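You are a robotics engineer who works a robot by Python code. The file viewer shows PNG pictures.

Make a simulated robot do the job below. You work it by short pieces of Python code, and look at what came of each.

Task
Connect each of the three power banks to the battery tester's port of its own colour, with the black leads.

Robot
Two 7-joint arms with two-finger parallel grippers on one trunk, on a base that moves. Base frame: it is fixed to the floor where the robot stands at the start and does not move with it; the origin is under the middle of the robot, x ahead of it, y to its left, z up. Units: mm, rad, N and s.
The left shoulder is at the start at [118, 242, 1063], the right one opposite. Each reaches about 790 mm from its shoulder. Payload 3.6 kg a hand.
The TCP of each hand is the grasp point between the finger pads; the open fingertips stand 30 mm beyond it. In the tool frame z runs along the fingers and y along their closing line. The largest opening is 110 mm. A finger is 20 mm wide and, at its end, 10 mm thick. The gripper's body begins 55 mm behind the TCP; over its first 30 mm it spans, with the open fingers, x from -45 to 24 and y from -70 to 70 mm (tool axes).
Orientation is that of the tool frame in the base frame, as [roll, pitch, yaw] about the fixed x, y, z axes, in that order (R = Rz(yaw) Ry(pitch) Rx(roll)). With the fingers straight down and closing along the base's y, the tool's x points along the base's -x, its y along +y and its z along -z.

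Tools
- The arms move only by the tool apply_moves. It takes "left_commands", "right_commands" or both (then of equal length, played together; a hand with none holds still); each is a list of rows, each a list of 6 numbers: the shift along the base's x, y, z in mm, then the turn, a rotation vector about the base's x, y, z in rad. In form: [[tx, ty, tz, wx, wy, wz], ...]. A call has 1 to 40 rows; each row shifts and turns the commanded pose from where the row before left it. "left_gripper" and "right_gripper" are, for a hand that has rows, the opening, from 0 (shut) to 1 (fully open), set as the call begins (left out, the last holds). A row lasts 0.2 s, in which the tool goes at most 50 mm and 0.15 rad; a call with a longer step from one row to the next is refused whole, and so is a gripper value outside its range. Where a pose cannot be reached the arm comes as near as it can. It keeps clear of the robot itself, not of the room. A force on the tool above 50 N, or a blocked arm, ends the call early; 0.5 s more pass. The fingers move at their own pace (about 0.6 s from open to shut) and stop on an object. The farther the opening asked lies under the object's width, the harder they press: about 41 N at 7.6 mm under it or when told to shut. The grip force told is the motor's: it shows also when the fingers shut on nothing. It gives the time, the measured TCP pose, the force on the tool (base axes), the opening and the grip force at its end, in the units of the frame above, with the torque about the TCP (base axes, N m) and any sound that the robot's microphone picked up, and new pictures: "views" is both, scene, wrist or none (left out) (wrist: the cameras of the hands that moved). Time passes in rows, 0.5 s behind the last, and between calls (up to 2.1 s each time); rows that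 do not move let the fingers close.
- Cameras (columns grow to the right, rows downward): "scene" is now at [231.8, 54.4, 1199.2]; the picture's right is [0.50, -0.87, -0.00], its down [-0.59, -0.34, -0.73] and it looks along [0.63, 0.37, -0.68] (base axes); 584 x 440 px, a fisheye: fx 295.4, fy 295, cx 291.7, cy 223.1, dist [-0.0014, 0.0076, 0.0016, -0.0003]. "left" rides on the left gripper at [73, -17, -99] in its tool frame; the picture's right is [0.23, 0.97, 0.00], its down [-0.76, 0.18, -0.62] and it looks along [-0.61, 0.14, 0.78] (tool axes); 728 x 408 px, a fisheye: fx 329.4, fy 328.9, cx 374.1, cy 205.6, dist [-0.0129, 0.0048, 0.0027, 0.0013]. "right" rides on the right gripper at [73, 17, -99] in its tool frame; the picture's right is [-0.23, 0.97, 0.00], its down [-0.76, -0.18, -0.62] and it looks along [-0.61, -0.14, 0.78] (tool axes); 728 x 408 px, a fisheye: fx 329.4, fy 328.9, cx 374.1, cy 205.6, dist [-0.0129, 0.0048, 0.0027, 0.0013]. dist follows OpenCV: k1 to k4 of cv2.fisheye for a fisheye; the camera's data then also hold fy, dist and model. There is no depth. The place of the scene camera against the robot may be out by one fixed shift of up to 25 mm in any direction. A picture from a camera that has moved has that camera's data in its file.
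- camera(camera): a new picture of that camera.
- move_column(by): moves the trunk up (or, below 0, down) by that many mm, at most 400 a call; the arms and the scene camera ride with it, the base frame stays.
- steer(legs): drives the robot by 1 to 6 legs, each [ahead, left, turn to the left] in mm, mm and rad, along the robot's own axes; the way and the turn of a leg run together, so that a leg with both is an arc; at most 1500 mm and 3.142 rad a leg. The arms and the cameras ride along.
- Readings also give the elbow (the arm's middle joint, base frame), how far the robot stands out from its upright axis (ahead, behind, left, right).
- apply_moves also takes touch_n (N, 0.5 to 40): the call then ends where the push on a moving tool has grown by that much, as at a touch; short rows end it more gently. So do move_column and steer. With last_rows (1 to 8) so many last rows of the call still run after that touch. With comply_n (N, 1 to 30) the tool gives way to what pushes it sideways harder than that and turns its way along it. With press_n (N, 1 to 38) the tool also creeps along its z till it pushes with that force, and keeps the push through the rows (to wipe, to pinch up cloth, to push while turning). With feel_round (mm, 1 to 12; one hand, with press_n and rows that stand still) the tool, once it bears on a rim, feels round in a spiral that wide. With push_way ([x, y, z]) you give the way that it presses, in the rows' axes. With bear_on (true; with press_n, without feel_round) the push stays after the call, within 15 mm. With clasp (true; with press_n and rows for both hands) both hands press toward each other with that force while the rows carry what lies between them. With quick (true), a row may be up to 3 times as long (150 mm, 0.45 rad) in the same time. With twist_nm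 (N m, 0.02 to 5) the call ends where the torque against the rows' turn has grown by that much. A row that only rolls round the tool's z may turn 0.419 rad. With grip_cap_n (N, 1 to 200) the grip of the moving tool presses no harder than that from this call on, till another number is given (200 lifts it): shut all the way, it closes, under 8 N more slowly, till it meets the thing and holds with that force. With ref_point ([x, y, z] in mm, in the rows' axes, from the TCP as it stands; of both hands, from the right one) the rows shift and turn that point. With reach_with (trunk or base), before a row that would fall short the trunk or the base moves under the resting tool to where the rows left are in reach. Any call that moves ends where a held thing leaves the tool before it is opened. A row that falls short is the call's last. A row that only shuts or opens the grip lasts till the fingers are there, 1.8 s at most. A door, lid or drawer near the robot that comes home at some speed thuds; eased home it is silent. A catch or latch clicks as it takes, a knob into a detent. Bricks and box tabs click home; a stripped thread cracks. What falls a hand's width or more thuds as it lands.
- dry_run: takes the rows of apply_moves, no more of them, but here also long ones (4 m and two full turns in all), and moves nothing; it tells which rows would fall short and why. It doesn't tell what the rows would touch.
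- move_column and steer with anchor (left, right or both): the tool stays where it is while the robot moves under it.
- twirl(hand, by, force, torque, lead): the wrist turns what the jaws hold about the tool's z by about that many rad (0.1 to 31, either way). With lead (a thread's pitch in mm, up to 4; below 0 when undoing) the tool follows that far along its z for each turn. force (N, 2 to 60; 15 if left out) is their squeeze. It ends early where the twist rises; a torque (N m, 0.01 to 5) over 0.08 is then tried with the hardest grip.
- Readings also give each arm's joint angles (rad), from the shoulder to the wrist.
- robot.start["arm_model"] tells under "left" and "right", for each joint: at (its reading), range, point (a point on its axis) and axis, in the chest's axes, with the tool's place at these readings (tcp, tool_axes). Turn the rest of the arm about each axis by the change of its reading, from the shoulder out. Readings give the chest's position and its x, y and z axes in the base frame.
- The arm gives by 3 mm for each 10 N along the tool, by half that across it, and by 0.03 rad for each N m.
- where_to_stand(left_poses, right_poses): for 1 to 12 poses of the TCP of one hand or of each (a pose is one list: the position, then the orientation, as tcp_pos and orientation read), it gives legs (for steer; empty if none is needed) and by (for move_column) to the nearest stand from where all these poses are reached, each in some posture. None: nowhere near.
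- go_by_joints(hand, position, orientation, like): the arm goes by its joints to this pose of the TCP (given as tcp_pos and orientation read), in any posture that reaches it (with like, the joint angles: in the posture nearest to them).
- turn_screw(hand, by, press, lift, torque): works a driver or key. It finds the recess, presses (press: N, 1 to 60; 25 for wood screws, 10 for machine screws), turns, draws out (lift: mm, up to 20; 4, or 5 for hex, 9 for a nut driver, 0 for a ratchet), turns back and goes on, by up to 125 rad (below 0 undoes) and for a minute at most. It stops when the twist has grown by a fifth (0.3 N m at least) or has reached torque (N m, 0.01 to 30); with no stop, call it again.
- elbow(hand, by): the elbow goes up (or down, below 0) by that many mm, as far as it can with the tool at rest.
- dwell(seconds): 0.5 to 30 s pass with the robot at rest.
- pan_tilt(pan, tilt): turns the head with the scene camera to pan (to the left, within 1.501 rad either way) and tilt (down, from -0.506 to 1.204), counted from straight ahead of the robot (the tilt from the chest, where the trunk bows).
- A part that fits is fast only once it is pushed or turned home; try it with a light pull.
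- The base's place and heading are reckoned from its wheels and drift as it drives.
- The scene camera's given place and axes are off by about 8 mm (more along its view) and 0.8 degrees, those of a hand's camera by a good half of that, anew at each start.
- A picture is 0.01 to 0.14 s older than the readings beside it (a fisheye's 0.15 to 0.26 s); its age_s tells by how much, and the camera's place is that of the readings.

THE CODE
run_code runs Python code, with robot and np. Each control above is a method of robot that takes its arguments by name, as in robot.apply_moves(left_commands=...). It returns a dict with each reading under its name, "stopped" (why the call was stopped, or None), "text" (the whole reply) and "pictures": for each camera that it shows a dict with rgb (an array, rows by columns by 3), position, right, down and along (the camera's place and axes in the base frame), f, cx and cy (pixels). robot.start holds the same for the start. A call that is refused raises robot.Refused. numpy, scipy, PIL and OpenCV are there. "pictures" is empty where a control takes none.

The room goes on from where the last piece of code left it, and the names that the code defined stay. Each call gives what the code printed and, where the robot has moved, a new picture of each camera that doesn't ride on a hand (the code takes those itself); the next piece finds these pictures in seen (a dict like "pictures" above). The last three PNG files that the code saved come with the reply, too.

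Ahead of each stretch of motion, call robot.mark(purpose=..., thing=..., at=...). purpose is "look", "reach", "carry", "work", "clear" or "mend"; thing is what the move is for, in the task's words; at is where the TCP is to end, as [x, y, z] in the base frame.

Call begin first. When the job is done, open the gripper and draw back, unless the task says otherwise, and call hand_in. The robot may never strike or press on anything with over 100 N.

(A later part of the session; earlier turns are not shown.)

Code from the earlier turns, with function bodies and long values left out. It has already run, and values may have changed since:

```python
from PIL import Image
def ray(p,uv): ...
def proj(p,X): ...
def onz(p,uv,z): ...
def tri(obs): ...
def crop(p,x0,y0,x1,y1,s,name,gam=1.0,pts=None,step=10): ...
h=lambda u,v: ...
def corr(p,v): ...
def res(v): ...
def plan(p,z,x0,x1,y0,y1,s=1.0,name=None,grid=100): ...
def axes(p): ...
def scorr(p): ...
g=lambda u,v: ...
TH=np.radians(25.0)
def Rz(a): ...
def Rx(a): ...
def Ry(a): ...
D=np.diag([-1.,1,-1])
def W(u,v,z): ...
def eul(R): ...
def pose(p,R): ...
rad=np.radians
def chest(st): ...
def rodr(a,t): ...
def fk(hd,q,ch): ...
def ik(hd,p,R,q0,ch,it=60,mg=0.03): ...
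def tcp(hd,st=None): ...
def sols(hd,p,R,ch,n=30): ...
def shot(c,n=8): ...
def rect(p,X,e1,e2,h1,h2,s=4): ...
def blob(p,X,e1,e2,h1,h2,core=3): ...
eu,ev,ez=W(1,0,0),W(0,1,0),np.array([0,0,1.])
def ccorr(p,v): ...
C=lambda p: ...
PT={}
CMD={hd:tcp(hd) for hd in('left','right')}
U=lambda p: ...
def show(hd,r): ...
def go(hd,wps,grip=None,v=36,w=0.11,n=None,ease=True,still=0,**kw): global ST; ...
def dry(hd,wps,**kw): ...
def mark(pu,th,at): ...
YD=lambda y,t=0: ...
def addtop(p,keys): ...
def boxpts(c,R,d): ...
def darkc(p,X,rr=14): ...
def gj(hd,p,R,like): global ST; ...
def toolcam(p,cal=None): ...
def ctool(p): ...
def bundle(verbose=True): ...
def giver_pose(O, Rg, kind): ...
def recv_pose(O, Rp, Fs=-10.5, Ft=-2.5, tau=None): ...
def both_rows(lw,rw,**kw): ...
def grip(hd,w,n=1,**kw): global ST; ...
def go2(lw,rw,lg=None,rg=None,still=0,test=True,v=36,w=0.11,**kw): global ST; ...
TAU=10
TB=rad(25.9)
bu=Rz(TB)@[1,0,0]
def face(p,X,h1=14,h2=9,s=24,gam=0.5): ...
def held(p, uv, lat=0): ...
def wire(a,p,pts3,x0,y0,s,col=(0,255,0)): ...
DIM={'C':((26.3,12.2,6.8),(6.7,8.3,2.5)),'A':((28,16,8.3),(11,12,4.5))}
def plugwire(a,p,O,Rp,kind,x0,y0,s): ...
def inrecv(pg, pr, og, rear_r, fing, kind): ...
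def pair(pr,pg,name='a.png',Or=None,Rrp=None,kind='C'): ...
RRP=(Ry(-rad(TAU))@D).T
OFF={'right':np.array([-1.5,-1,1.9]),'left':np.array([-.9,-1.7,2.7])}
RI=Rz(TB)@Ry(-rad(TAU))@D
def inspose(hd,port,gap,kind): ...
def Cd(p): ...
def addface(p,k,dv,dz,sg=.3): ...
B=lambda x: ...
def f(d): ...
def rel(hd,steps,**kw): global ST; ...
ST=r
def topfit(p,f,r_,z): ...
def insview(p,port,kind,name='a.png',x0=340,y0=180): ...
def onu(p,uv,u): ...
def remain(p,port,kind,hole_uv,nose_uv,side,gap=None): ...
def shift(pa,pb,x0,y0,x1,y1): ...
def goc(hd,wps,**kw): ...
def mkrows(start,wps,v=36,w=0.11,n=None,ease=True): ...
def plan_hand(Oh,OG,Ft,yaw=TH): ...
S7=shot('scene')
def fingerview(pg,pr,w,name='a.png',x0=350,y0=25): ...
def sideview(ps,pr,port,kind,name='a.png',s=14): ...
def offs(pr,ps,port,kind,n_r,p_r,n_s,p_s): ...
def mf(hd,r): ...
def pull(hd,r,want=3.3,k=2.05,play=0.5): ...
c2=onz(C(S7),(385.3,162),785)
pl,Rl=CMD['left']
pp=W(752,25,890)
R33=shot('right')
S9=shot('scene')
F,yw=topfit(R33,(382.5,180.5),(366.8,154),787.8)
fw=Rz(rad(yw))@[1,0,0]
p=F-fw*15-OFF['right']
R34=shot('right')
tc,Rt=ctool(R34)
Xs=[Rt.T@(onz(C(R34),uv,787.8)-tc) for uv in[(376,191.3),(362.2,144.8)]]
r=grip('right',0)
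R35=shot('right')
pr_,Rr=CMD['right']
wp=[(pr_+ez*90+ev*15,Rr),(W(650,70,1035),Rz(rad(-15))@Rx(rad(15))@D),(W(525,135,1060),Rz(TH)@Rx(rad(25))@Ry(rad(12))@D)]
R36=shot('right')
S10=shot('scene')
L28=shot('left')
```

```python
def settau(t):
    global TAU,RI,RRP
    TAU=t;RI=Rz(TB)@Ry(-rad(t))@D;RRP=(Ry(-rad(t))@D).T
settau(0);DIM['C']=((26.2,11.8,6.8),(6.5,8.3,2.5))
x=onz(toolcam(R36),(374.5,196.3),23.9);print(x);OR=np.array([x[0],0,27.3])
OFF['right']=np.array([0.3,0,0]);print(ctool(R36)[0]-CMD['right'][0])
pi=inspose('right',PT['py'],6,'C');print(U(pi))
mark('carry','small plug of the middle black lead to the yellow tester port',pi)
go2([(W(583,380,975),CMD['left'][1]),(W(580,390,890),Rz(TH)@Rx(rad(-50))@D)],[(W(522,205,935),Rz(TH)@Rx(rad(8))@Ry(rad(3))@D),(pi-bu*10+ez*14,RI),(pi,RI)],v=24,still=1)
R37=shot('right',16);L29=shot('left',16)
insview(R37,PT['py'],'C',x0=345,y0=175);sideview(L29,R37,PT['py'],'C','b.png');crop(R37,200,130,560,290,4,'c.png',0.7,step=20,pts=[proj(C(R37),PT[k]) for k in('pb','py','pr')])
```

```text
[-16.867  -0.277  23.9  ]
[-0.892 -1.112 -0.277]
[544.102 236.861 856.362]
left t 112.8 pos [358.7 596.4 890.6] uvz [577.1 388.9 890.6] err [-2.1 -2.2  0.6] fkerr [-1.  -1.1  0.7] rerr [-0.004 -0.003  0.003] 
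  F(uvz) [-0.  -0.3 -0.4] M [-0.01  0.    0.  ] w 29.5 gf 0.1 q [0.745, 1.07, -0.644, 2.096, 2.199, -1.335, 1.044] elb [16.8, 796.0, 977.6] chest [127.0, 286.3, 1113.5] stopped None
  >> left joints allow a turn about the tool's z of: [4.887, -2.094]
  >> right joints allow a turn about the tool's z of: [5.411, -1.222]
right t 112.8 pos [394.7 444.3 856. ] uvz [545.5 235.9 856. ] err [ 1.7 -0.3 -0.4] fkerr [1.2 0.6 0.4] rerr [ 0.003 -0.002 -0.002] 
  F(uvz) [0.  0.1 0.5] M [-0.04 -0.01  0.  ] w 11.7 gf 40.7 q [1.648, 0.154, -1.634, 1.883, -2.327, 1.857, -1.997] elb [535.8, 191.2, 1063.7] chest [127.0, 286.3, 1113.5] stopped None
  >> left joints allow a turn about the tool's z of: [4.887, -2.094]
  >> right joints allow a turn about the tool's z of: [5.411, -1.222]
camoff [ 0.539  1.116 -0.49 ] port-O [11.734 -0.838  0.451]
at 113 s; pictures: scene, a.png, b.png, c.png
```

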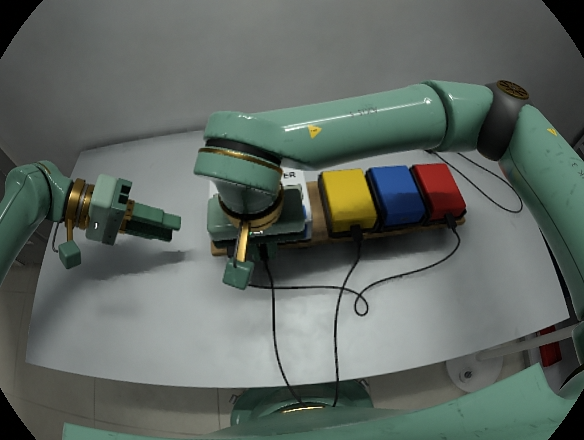

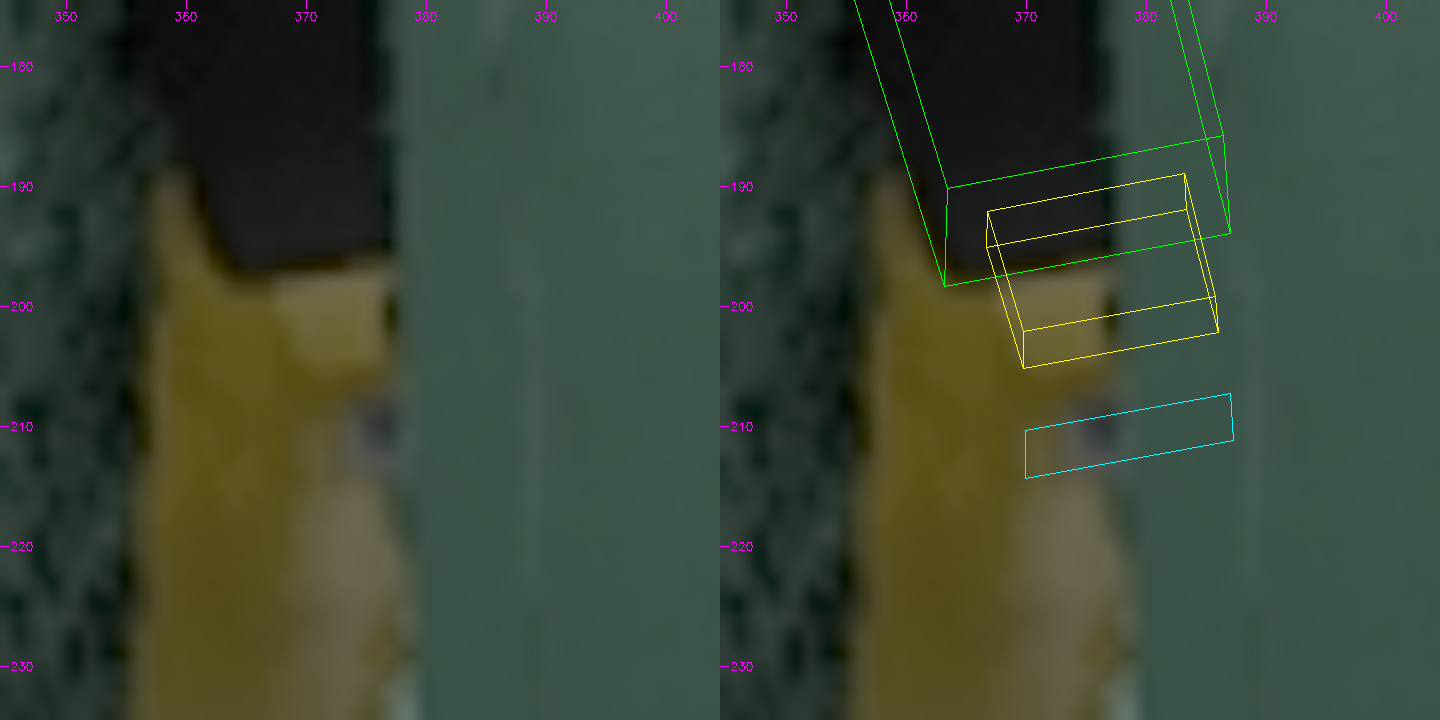

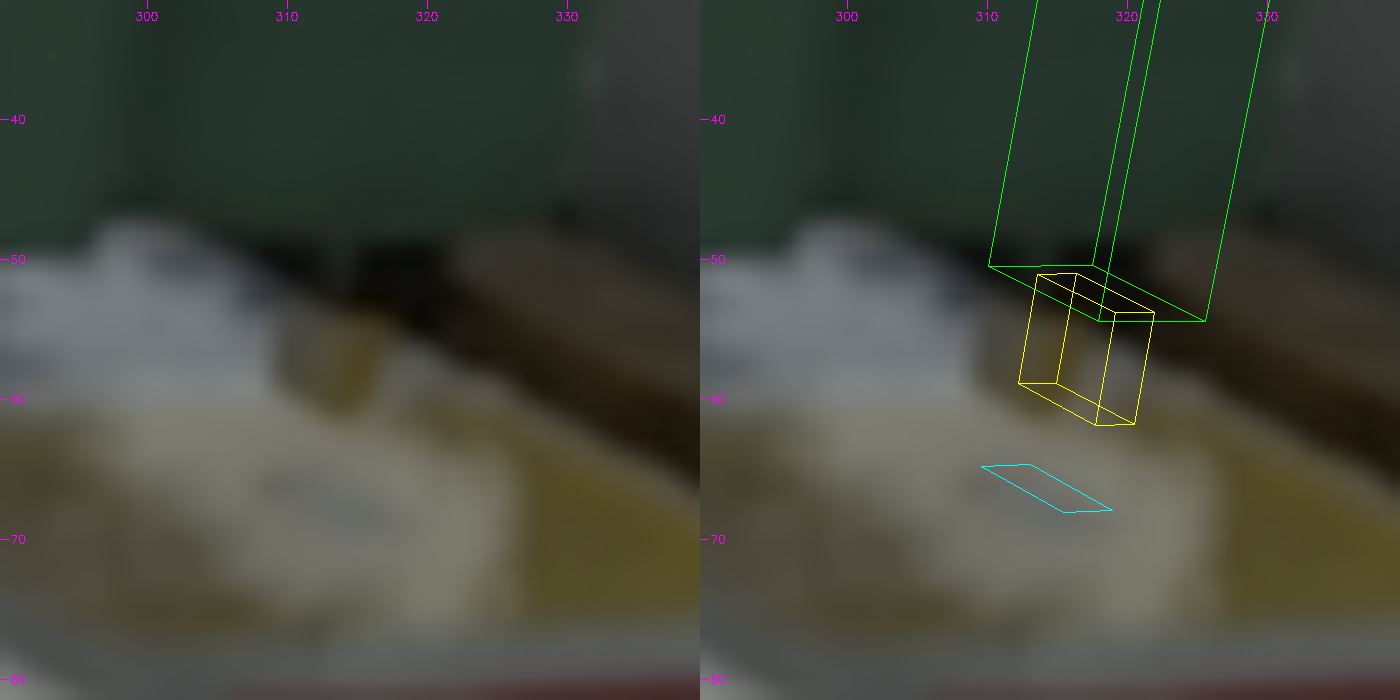

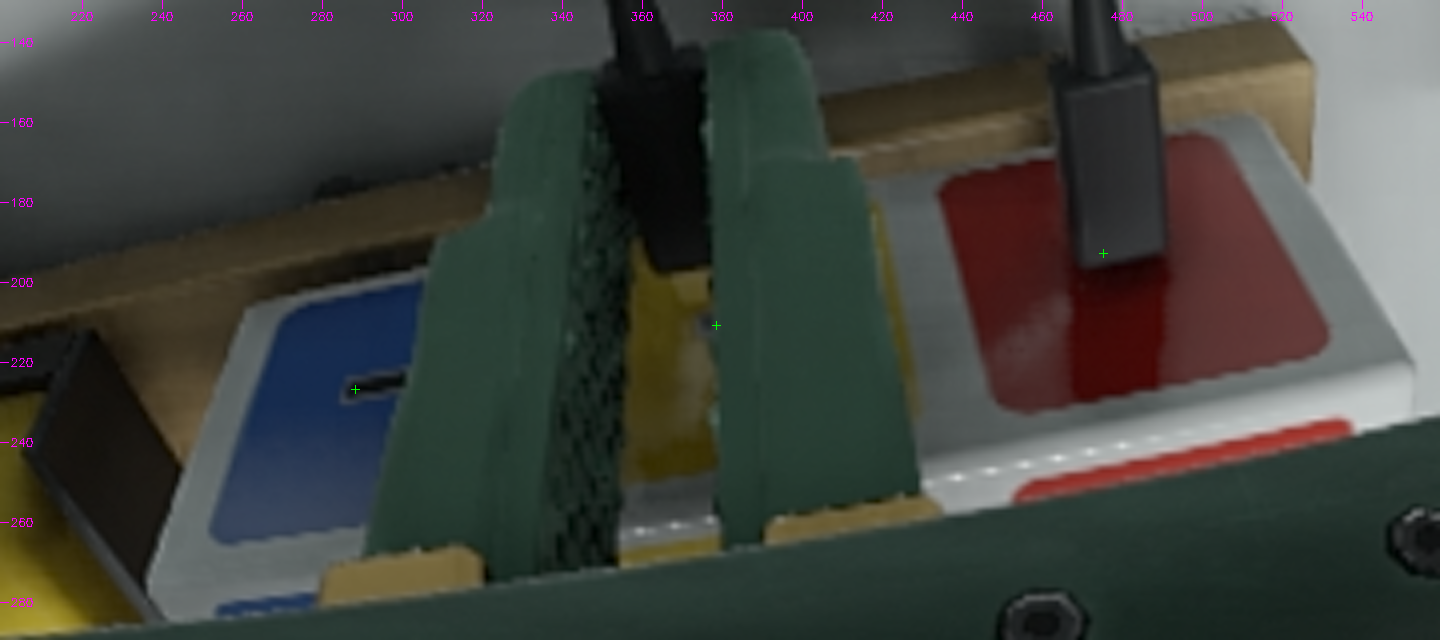

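```python
d=offs(R37,L29,PT['py'],'C',(-.3,0),(4.3,-1.3),(-3.7,0),(-1.3,.9))
mark('work','small plug into the yellow tester port',CMD['right'][0]+Rz(TB)@(d+[6.5,0,0]))
r=rel('right',[(1.0,d[1]*.6,d[2]*.6),(d[0]-2.8,d[1]*.4,d[2]*.4),(0,0,0),(0,0,0)])
R38=shot('right',16);L30=shot('left',16)
insview(R38,PT['py'],'C',x0=345,y0=175);sideview(L30,R38,PT['py'],'C','b.png');print(shift(R37,R38,262,205,296,235),shift(R37,R38,440,180,520,225))
```

```text
tip to slot [ 5.404  1.574 -0.197] res [-0.    -0.076 -0.118  0.111]
right t 113.6 pos [396.5 448.1 854.8] uvz [548.7 238.5 854.8] err [ 0.9  0.5 -1.4] fkerr [ 0.5  0.8 -0.2] rerr [ 0.003 -0.002 -0.002] 
  F(uvz) [-0.3  0.4  0.3] M [ 0.05 -0.02  0.03] w 11.7 gf 41.2 q [1.649, 0.147, -1.635, 1.864, -2.321, 1.854, -2.007] elb [535.4, 194.3, 1062.6] chest [127.0, 286.3, 1113.4] stopped None
  >> left_mean force: [0.14, -0.34, -0.1]
  >> right_mean force: [0.42, 0.31, 0.04]
  >> right joints allow a turn about the tool's z of: [5.411, -1.222]
  moved [ 3.279  2.632 -1.2  ]
camoff [-0.532  0.972  1.697] port-O [ 9.222 -2.822 -1.499]
[-5.094 -2.803] [-3.292 -4.315]
at 114 s; pictures: scene, a.png, b.png
```

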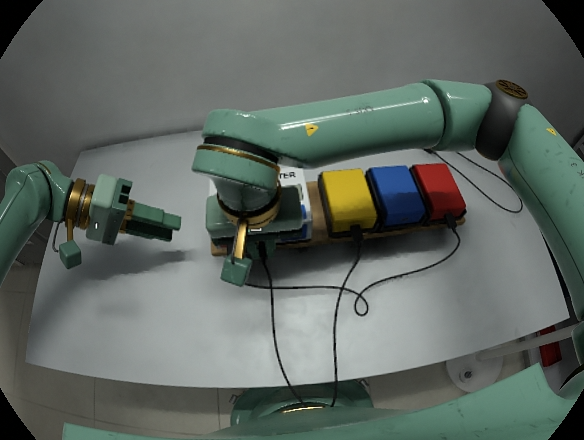

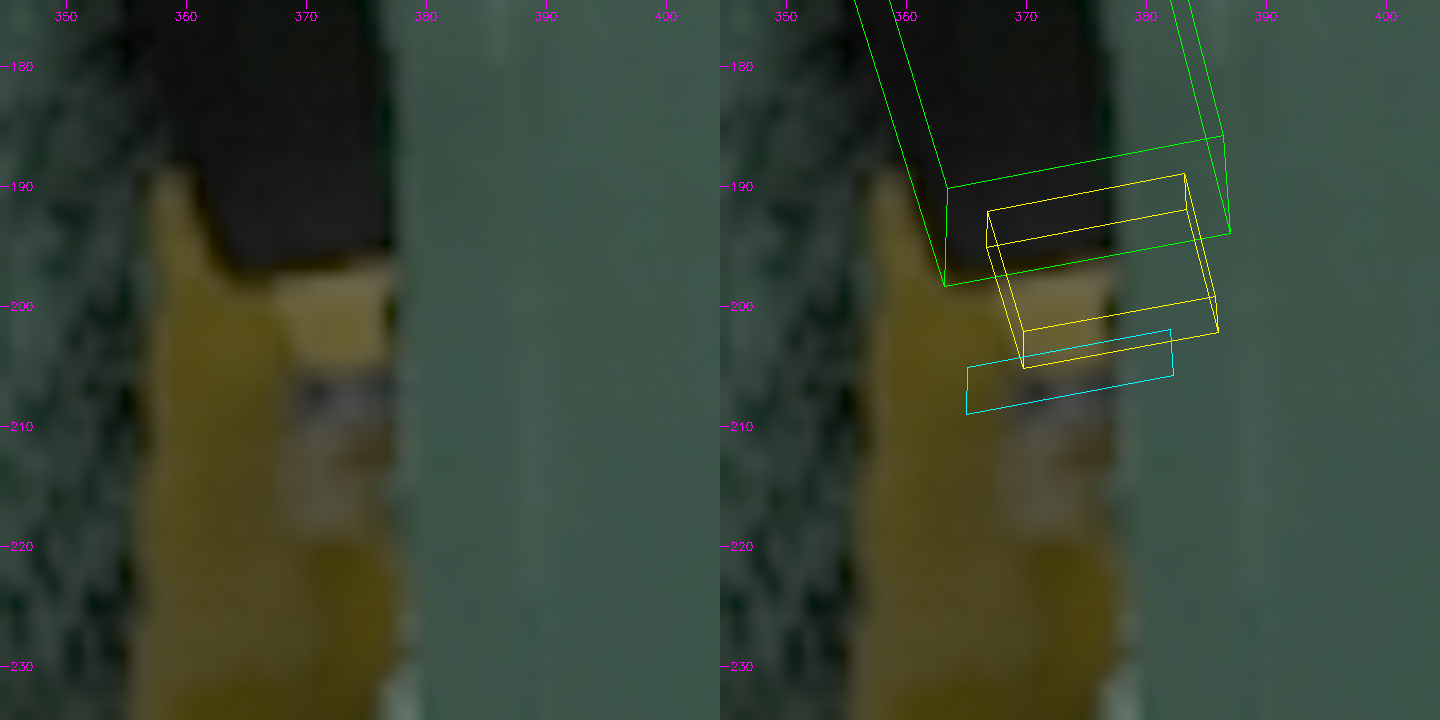

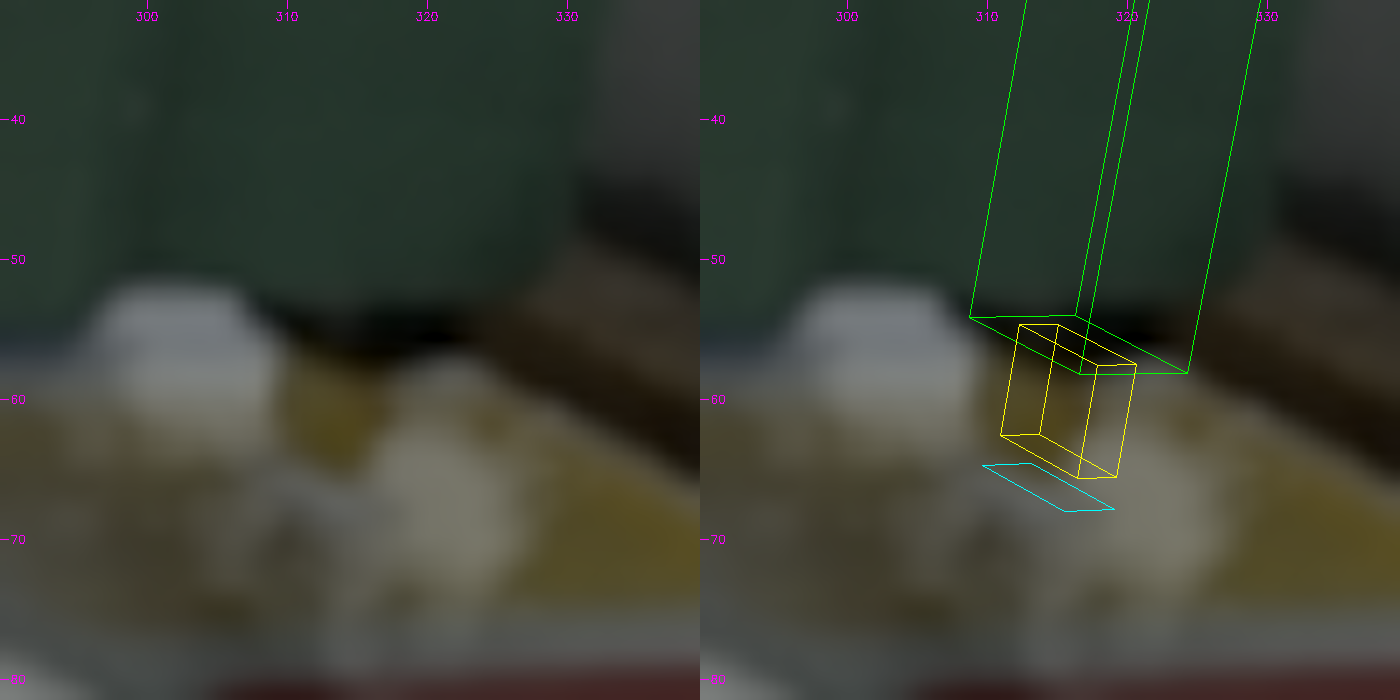

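```python
r=rel('right',[(1.2,0,0),(1.5,0,0),(1.5,0,0),(1.3,0,0),(0,0,0),(0,0,0)]);f_=mf('right',r);print(f_)
R39=shot('right',12);L31=shot('left',12)
insview(R39,PT['py'],'C',x0=345,y0=175);sideview(L31,R39,PT['py'],'C','b.png');print(shift(R38,R39,257,202,291,232),shift(R38,R39,440,176,516,221))
```

```text
right t 114.9 pos [399.2 449.6 855.3] uvz [551.8 238.8 855.3] err [-1.3 -0.4 -0.9] fkerr [-0.5  0.3 -1.1] rerr [-0.002  0.007 -0.001] 
  F(uvz) [-6.7 -0.3 -1. ] M [0.01 0.22 0.01] w 11.7 gf 40.8 q [1.649, 0.148, -1.634, 1.843, -2.307, 1.848, -2.026] elb [533.4, 193.9, 1064.8] chest [126.8, 286.2, 1112.9] stopped None
  >> left_mean force: [-0.4, -0.01, -0.09]
  >> right_mean force: [-5.65, -2.07, -2.18]
  >> right joints allow a turn about the tool's z of: [5.411, -1.047]
  moved [3.084 0.17  0.5  ]
[-5.987  0.606 -2.18 ]
camoff [-1.804 -1.081 -0.634] port-O [ 5.972 -1.494  0.961]
[-3.545 -3.098] [-0.718 -4.636]
at 115 s; pictures: scene, a.png, b.png
```

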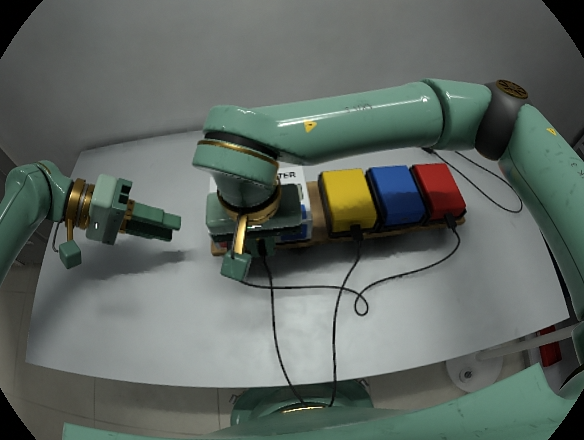

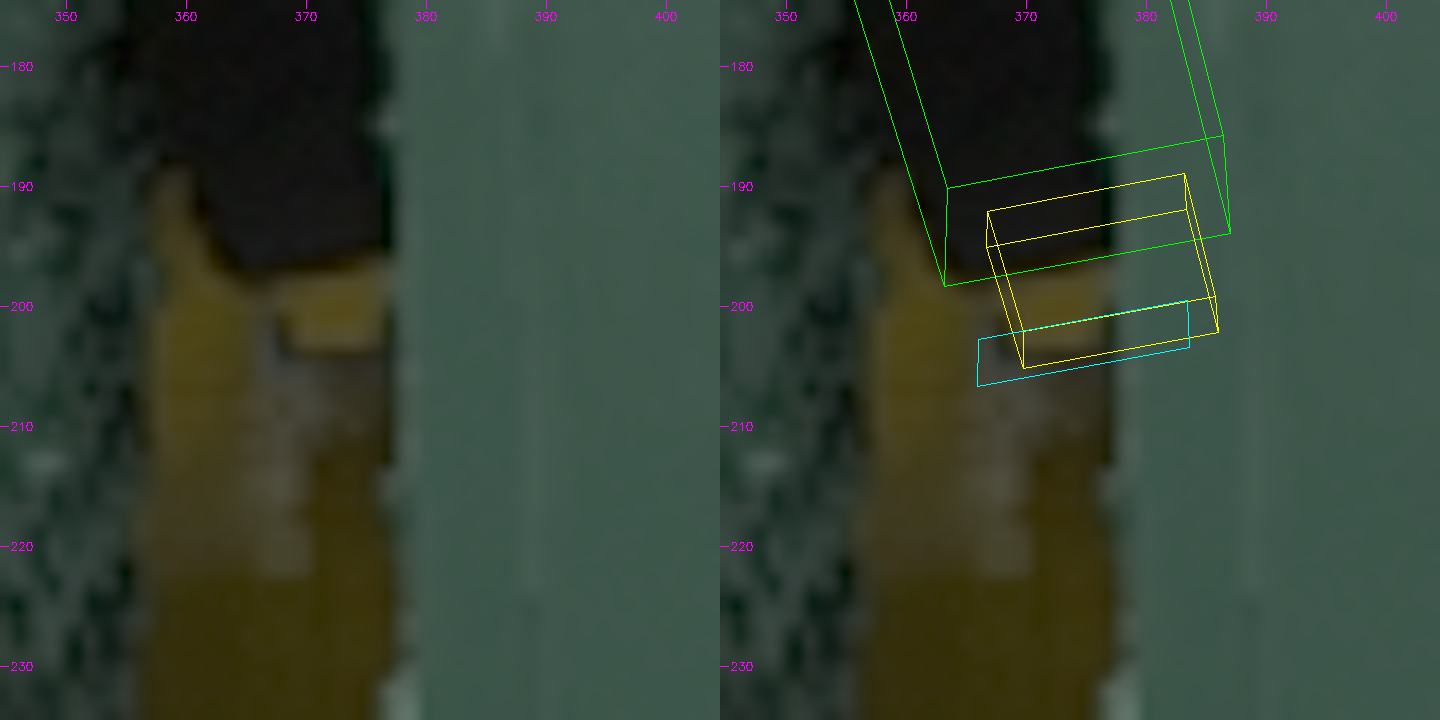

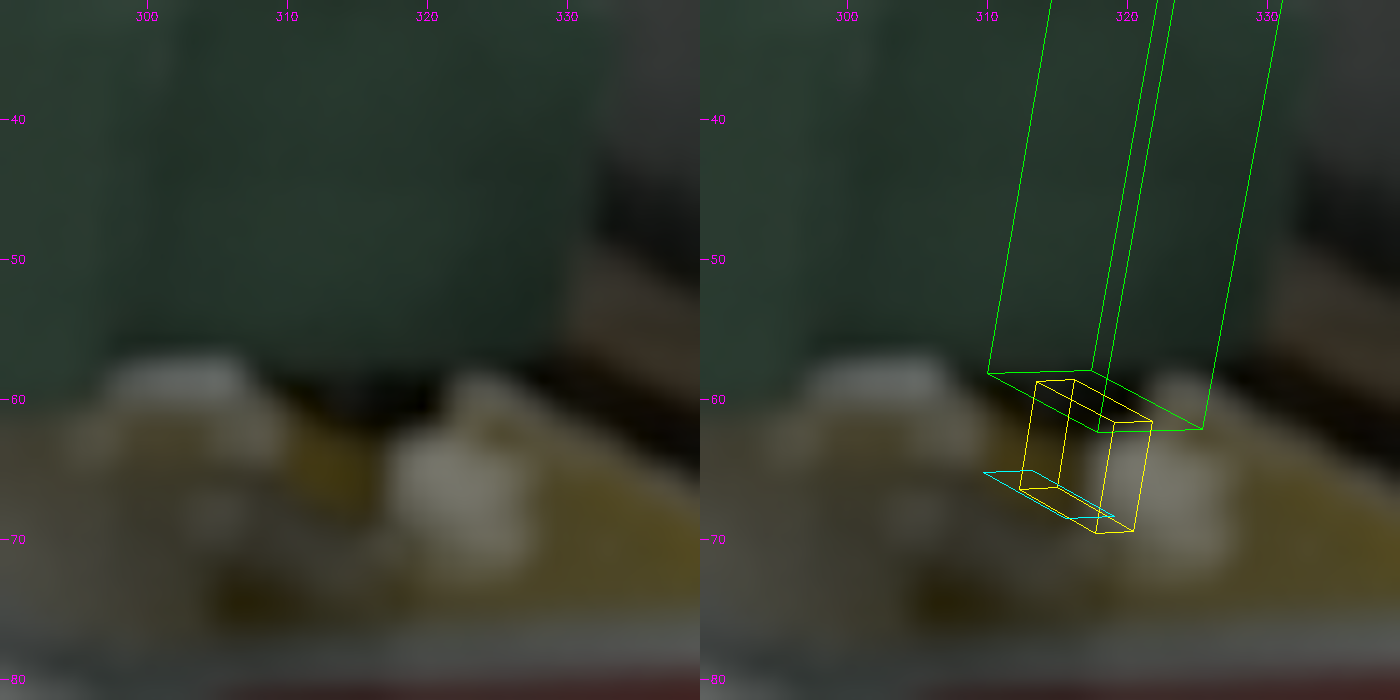

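```python
s0=tcp('right')[0]
r=rel('right',[(0.4,0,-0.8)]+[(1.5,0,0)]*6+[(0,0,0)]*2,touch_n=15);print(mf('right',r),B(tcp('right')[0]-s0))
R40=shot('right',12);L32=shot('left',12)
insview(R40,PT['py'],'C',x0=345,y0=175);sideview(L32,R40,PT['py'],'C','b.png');print(shift(R39,R40,440,172,516,216))
```

```text
right t 116.9 pos [405.2 451.4 854.7] uvz [558.  237.9 854.7] err [-3.8 -2.7 -0.7] fkerr [-3.7 -1.4 -0.1] rerr [-0.006  0.011 -0.001] 
  F(uvz) [-12.8  -2.2   0.8] M [-0.06  0.3  -0.02] w 11.7 gf 41.5 q [1.653, 0.147, -1.635, 1.819, -2.297, 1.843, -2.049] elb [533.9, 195.6, 1060.8] chest [126.3, 285.7, 1113.0] stopped None
  >> left_mean force: [0.12, -0.08, 0.02]
  >> right_mean force: [-10.65, -7.36, 0.69]
  >> right joints allow a turn about the tool's z of: [5.411, -1.047]
  >> heard: snap
  moved [ 6.184 -1.002 -0.6  ]
[-12.795  -1.969   0.69 ] [ 6.184 -1.002 -0.6  ]
camoff [-4.507 -2.076  0.568] port-O [-0.434 -1.745  0.636]
[ 0.08  -9.009]
at 117 s; pictures: scene, a.png, b.png
```

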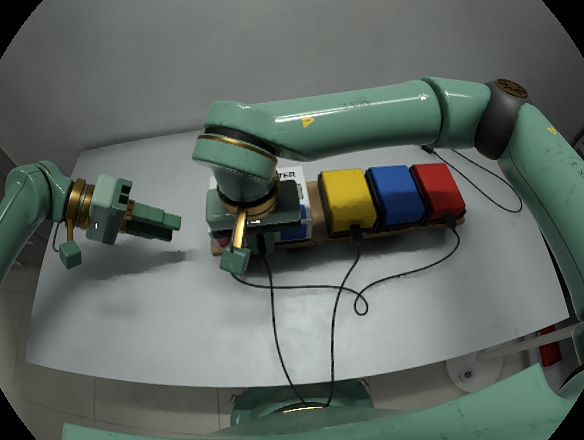

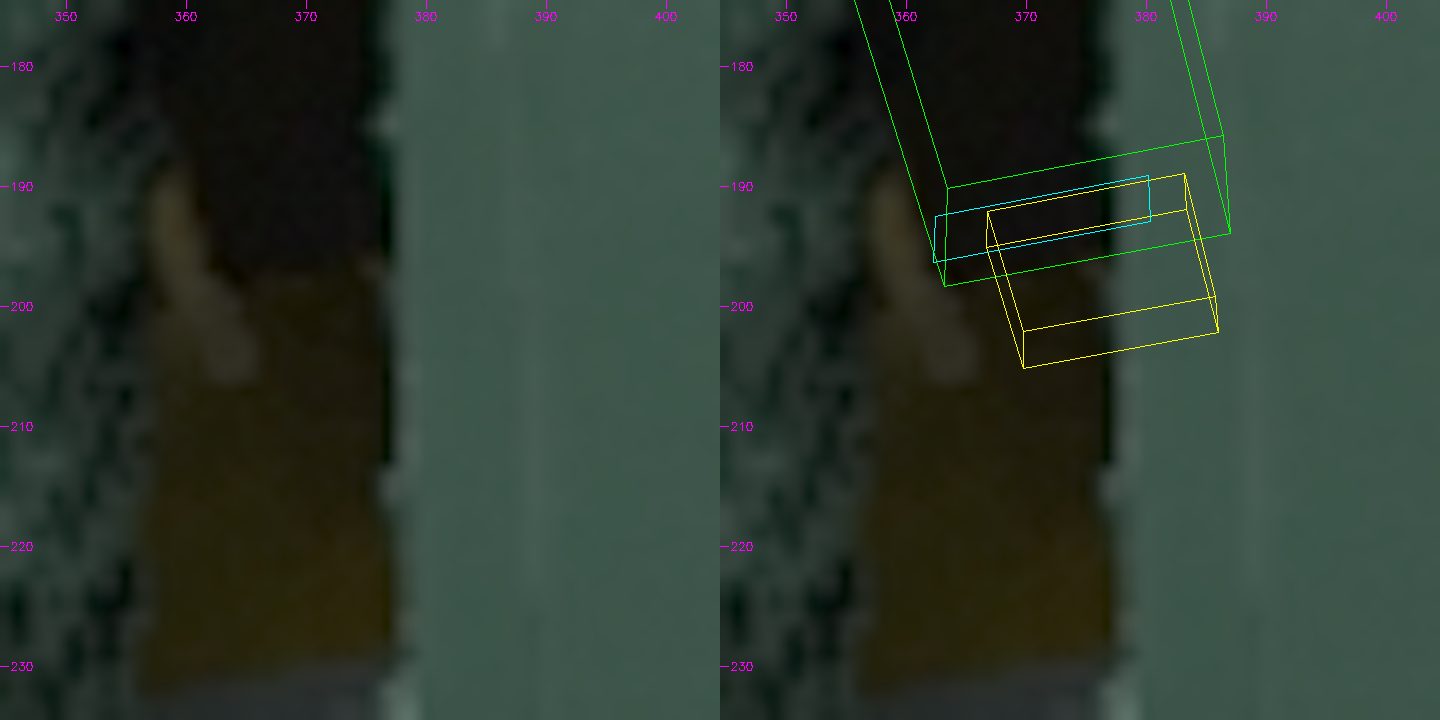

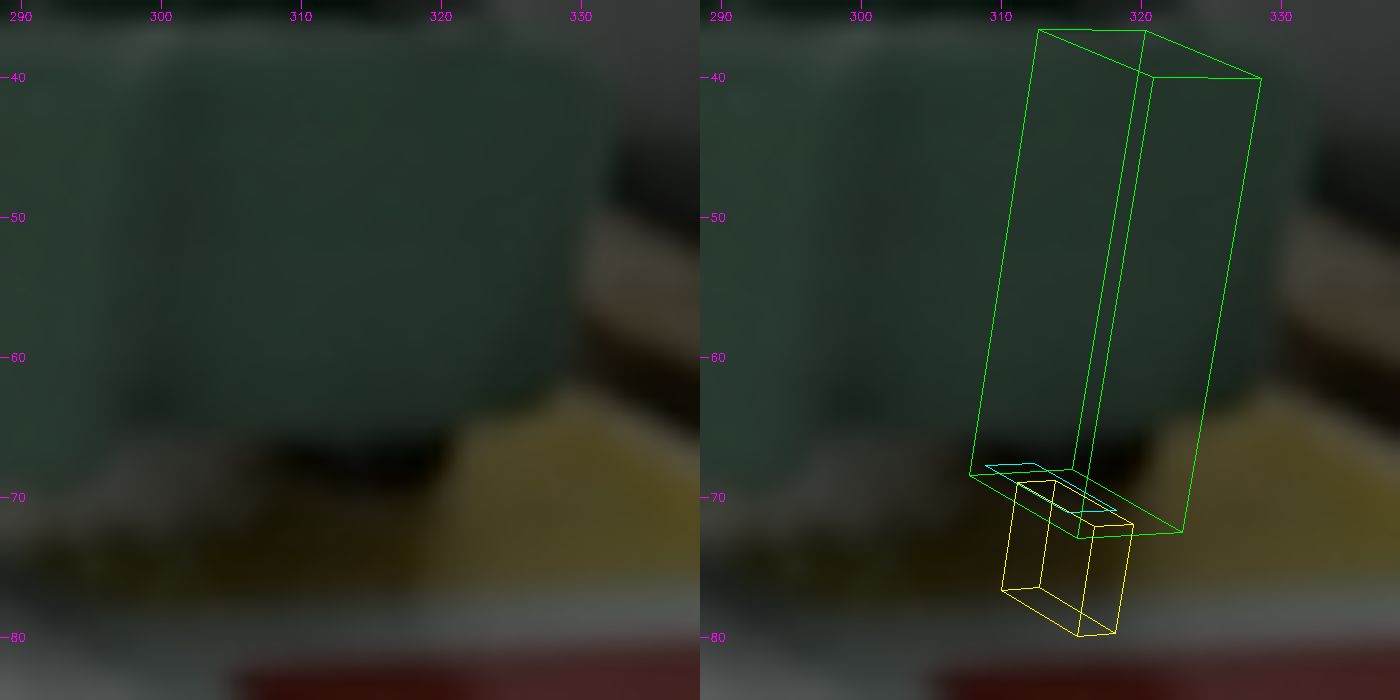

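```python
mark('work','small plug in the yellow tester port, light pull',tcp('right')[0]-bu)
r=pull('right',r,play=0,k=2.1)
R41=shot('right',12);insview(R41,PT['py'],'C',x0=345,y0=175);print(shift(R40,R41,440,163,516,207))
ch=chest(ST);settau(10)
for sv in(0,-20,-40,-60):
    rp=recv_pose(W(562,-2,826),Rz(TB));c2_=(ch[0]+ev*sv,ch[1])
    q,e=ik('left',rp[0],rp[1],[1.6,-.15,-1.65,1.68,1.85,-1.93,2.47],c2_);print(sv,q,round(e,4))
q0,e=ik('right',W(570,110,960),YD(25),ST['right_joint angles'],ch);print(q0,e)
for tgt in(W(640,-90,960),W(690,-130,950)):
    q1,e=ik('right',tgt,YD(68),[1.9,.8,-1.7,1.7,2.3,-1.8,.4],ch);print(q1,e)
    for s in np.linspace(0,1,9):
        f=fk('right',q0+(q1-q0)*s,ch);print('  ',U(f[0]).round(),U(f[1][:,2]).round(2),U(f[2][3]).round())
gp,rp,pre,_=plan_hand(W(620,40,940),np.array([2,0,23.4]),-4.5);c2_=(ch[0]-ev*40,ch[1])
for hd,pp,q_ in(('right',gp,q1),('left',rp,[1.31,.375,-1.13,2.05,1.52,-1.4,1.98])):
    q,e=ik(hd,pp[0],pp[1],q_,c2_);print(hd,q,e,U(fk(hd,q,c2_)[2][3]))
```

```text
right t 118.4 pos [404.8 451.4 854.4] uvz [557.6 238.  854.4] err [ 2.7  0.6 -1. ] fkerr [ 0.7 -0.5 -0.8] rerr [ 0.002 -0.005 -0.006] 
  F(uvz) [ 3.  -2.4 -2.1] M [-0.1  -0.04 -0.07] w 11.7 gf 40.8 q [1.656, 0.145, -1.641, 1.836, -2.313, 1.845, -2.023] elb [536.0, 196.9, 1064.3] chest [126.4, 284.6, 1113.0] stopped None
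  >> left_mean force: [0.11, 0.01, 0.16]
  >> right_mean force: [4.08, -2.12, -1.78]
  >> right joints allow a turn about the tool's z of: [5.411, -1.047]
  moved [-0.36   0.175 -0.3  ]
pull force [ 2.744 -3.689 -1.78 ]
camoff [ 2.362  0.42  -0.437] port-O [-0.484 -0.879  1.367]
[-0.082 -0.062]
0 [ 1.259 -0.371 -1.327  1.325  1.627 -2.339  2.473] 0.1655
-20 [ 1.517 -0.371 -1.571  1.377  1.797 -2.018  2.408] 0.0075
-40 [ 1.594 -0.315 -1.634  1.463  1.84  -1.936  2.42 ] 0.0003
-60 [ 1.603 -0.25  -1.64   1.554  1.846 -1.937  2.448] 0.0
[ 1.879  0.566 -1.521  2.103 -2.11   1.976 -2.239] 7.720894389525537e-05
[ 2.073  1.052 -1.785  1.932  2.31  -1.882  0.724] 3.6716531151924067e-06
   [570. 110. 960.] [ 0.  0. -1.] [ 535. -177. 1134.]
   [533. 158. 980.] [-0.27  0.36 -0.89] [ 526. -194. 1139.]
   [ 528.  208. 1042.] [-0.37  0.74 -0.57] [ 515. -210. 1143.]
   [ 583.  229. 1114.] [-0.14  0.97 -0.19] [ 504. -225. 1146.]
   [ 679.  200. 1148.] [ 0.31  0.95 -0.01] [ 491. -240. 1149.]
   [ 761.  125. 1120.] [ 0.7   0.69 -0.16] [ 478. -255. 1151.]
   [ 779.   34. 1050.] [ 0.77  0.36 -0.53] [ 463. -268. 1152.]
   [727. -41. 984.] [ 0.47  0.11 -0.88] [ 448. -281. 1153.]
   [640. -90. 960.] [-0.  0. -1.] [ 433. -292. 1152.]
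[ 2.001  1.012 -1.754  1.677  2.281 -1.885  0.516] 4.659210900644439e-06
   [570. 110. 960.] [ 0.  0. -1.] [ 535. -177. 1134.]
   [542. 160. 980.] [-0.27  0.37 -0.89] [ 527. -192. 1136.]
   [ 552.  210. 1042.] [-0.33  0.76 -0.56] [ 518. -207. 1138.]
   [ 622.  225. 1113.] [-0.06  0.98 -0.18] [ 507. -222. 1140.]
   [ 729.  182. 1146.] [0.41 0.91 0.  ] [ 496. -236. 1142.]
   [ 815.   91. 1116.] [ 0.79  0.6  -0.15] [ 485. -249. 1143.]
   [ 831.  -11. 1042.] [ 0.81  0.24 -0.53] [ 472. -261. 1143.]
   [776. -87. 975.] [ 0.48  0.03 -0.88] [ 459. -273. 1143.]
   [ 690. -130.  950.] [-0.  0. -1.] [ 445. -285. 1142.]
right [ 1.834  1.057 -1.678  2.025  2.371 -1.03   1.038] 0.00021268570256335228 [ 437.212 -332.728 1112.588]
left [ 1.339  0.239 -1.177  1.978  1.463 -1.421  2.047] 8.99758401876423e-05 [533.773 456.951 982.86 ]
at 118 s; pictures: scene, a.png
```

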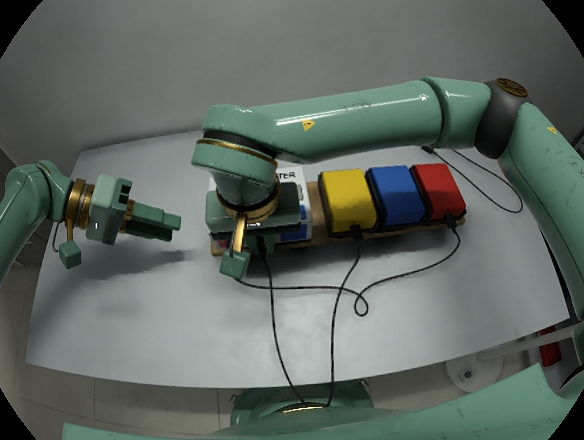

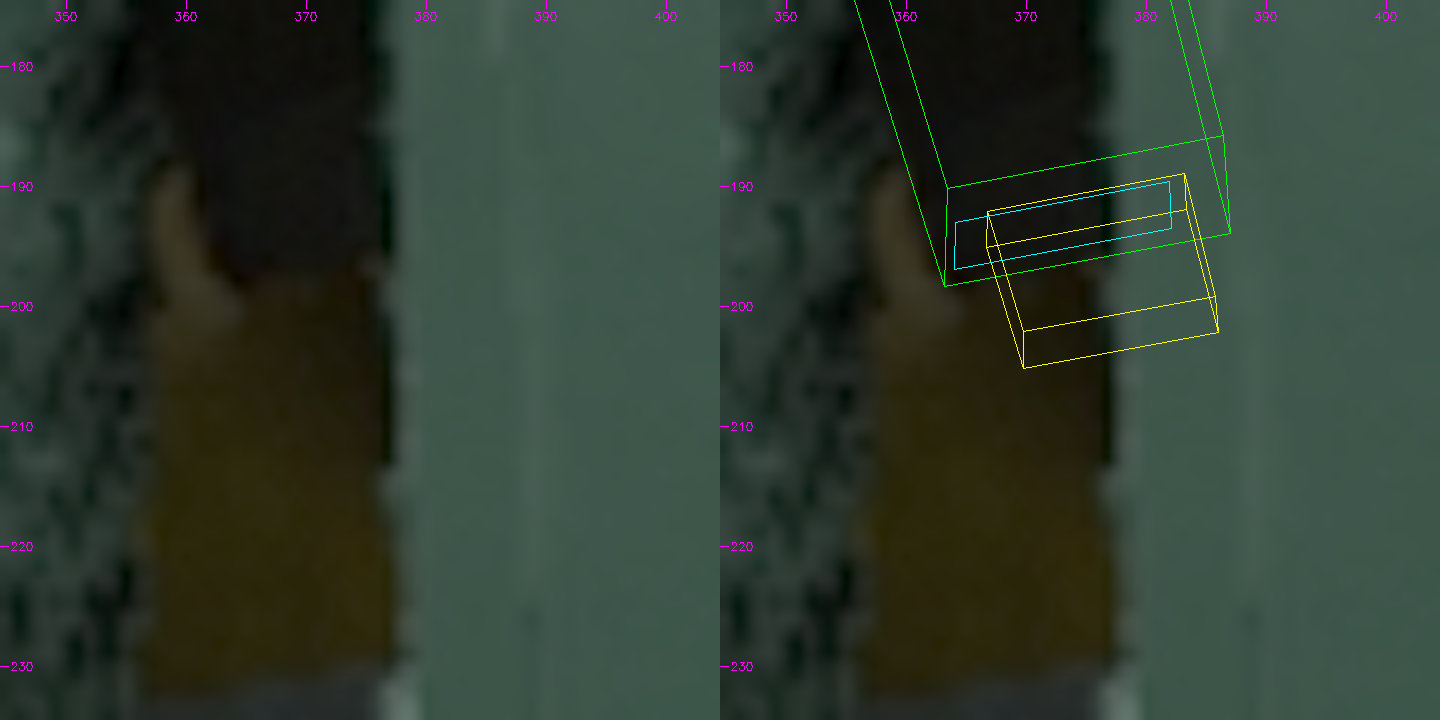

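```python
mark('clear','small plug in the yellow tester port',W(570,150,965))
grip('right',28)
pr_,Rr=CMD['right']
go2([(W(585,385,990),Rz(TH)@Rx(rad(-45))@Ry(-rad(10))@D)],[(pr_+ez*45-bu*4,Rr),(W(570,150,965),YD(25))],v=28)
S11=shot('scene');L33=shot('left');R42=shot('right')
mark('reach','big plug of the right black lead',W(570,105,965))
r=robot.steer(legs=[[0,-45,0]]);ST=r;print(r['robot x, y, heading'])
for hd in CMD:
    show(hd,r);CMD[hd]=((tcp(hd)[0]+fk(hd,r[hd+'_joint angles'],chest(r))[0])/2,tcp(hd)[1])
S12=shot('scene');L34=shot('left');R43=shot('right')
def topoff(p,keys=('tr','ty','tb','lr','ly','lb')):
    out=[]
    for k in keys:
        X=PT[k]
        for _ in range(3):
            b=blob(C(p),X,ev,eu,24.5,17 if k[0]=='t' else 20)
            if b is None:break
            X=b[0]
        if b is not None and not b[2] and b[1]>1000:out.append((k,B(X-PT[k])[:2].round(1).tolist()))
    return out
for p in(S11,S12,L33,L34,R42,R43):print(p['cam'],topoff(p))
crop(R42,0,0,728,408,2,'a.png',0.7,step=50);crop(S12,0,0,584,440,2.4,'b.png',0.8,step=50)
```

```text
right t 119.9 pos [404.8 451.3 855.2] uvz [557.6 237.9 855.2] err [ 2.7  0.5 -0.2] fkerr [ 1.5  0.3 -0.3] rerr [ 0.001 -0.003 -0.006] 
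  F(uvz) [-0.5  0.3 -0.6] M [-0.01 -0.04  0.04] w 27.7 gf 0.0 q [1.658, 0.147, -1.641, 1.836, -2.311, 1.845, -2.025] elb [536.5, 195.5, 1065.1] chest [126.1, 285.8, 1112.9] stopped None
  >> left_mean force: [0.02, 0.07, -0.37]
  >> right_mean force: [0.43, -0.09, -0.34]
  >> right joints allow a turn about the tool's z of: [5.411, -1.047]
left t 121.8 pos [367.1 595.5 990.4] uvz [584.4 384.6 990.4] err [-0.4 -0.7  0.4] fkerr [-0.5 -0.1  0.4] rerr [-0.002  0.     0.001] 
  F(uvz) [-0.1  0.6  0. ] M [ 0.    0.01 -0.02] w 29.5 gf 0.0 q [1.028, 1.127, -0.63, 2.264, 2.152, -1.398, 1.428] elb [32.4, 811.5, 1023.7] chest [126.4, 285.2, 1113.8] stopped None
  >> left joints allow a turn about the tool's z of: [5.236, -1.745]
  >> right joints allow a turn about the tool's z of: [5.585, -0.873]
right t 121.8 pos [454.1 378.6 964.3] uvz [571.6 151.2 964.3] err [ 0.9  1.8 -0.7] fkerr [-0.1  0.3 -0.6] rerr [ 0.002 -0.003 -0.001] 
  F(uvz) [-0.3 -0.4  0.7] M [-0.   -0.01  0.02] w 27.7 gf 0.1 q [1.871, 0.433, -1.504, 2.028, -2.124, 1.993, -2.189] elb [558.2, 109.1, 1134.5] chest [126.4, 285.2, 1113.8] stopped None
  >> left joints allow a turn about the tool's z of: [5.236, -1.745]
  >> right joints allow a turn about the tool's z of: [5.585, -0.873]
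[73.5, 209.1, 0.448]
left t 123.2 pos [387.2 559.  989.9] uvz [587.2 343.  989.9] err [ 19.7 -37.2  -0.1] fkerr [ 17.7 -40.4   1. ] rerr [-0.002  0.     0.001] 
  F(uvz) [ 0.1 -0.4 -0.3] M [0.01 0.   0.  ] w 29.5 gf 0.1 q [1.028, 1.126, -0.63, 2.264, 2.152, -1.396, 1.426] elb [54.3, 770.6, 1023.5] chest [144.5, 245.3, 1114.1] stopped None
right t 123.2 pos [471.4 338.5 964.8] uvz [570.3 107.6 964.8] err [ 18.2 -38.3  -0.2] fkerr [ 17.6 -39.3   0.3] rerr [ 0.    -0.004 -0.001] 
  F(uvz) [-0.5  0.5 -0.7] M [-0.03 -0.01  0.  ] w 27.7 gf 0.1 q [1.873, 0.431, -1.504, 2.028, -2.124, 1.995, -2.189] elb [576.7, 69.4, 1134.2] chest [144.5, 245.3, 1114.1] stopped None
scene [('tr', [-0.3, 0.4]), ('ty', [-0.2, 0.0]), ('tb', [-0.4, -0.0]), ('lr', [-0.3, 0.6]), ('ly', [-0.3, 0.1])]
scene [('tr', [-0.5, 2.2]), ('ty', [-0.3, 2.0]), ('tb', [-0.2, 1.8]), ('lr', [-0.6, 1.7]), ('ly', [-0.4, 2.4]), ('lb', [-0.3, 1.9])]
left [('tr', [0.6, -1.3]), ('ty', [0.5, -1.8]), ('tb', [0.0, -2.7]), ('lr', [0.9, -1.3]), ('ly', [0.7, -1.7]), ('lb', [0.3, -2.1])]
left [('tr', [-0.3, 0.1]), ('ty', [-0.2, -0.0]), ('tb', [-0.1, -0.3]), ('lr', [-0.3, 0.1]), ('ly', [-0.1, -0.1]), ('lb', [-0.1, -0.2])]
right [('tr', [-0.2, 0.5]), ('ty', [-0.1, 0.5]), ('lr', [-0.4, 0.6]), ('ly', [-0.4, 0.6])]
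right [('tr', [-1.3, 3.2]), ('ty', [-1.0, 3.3]), ('tb', [-0.8, 3.3]), ('lr', [-1.5, 3.1]), ('ly', [-1.2, 3.4]), ('lb', [-1.0, 3.4])]
at 123 s; pictures: scene, a.png, b.png
```

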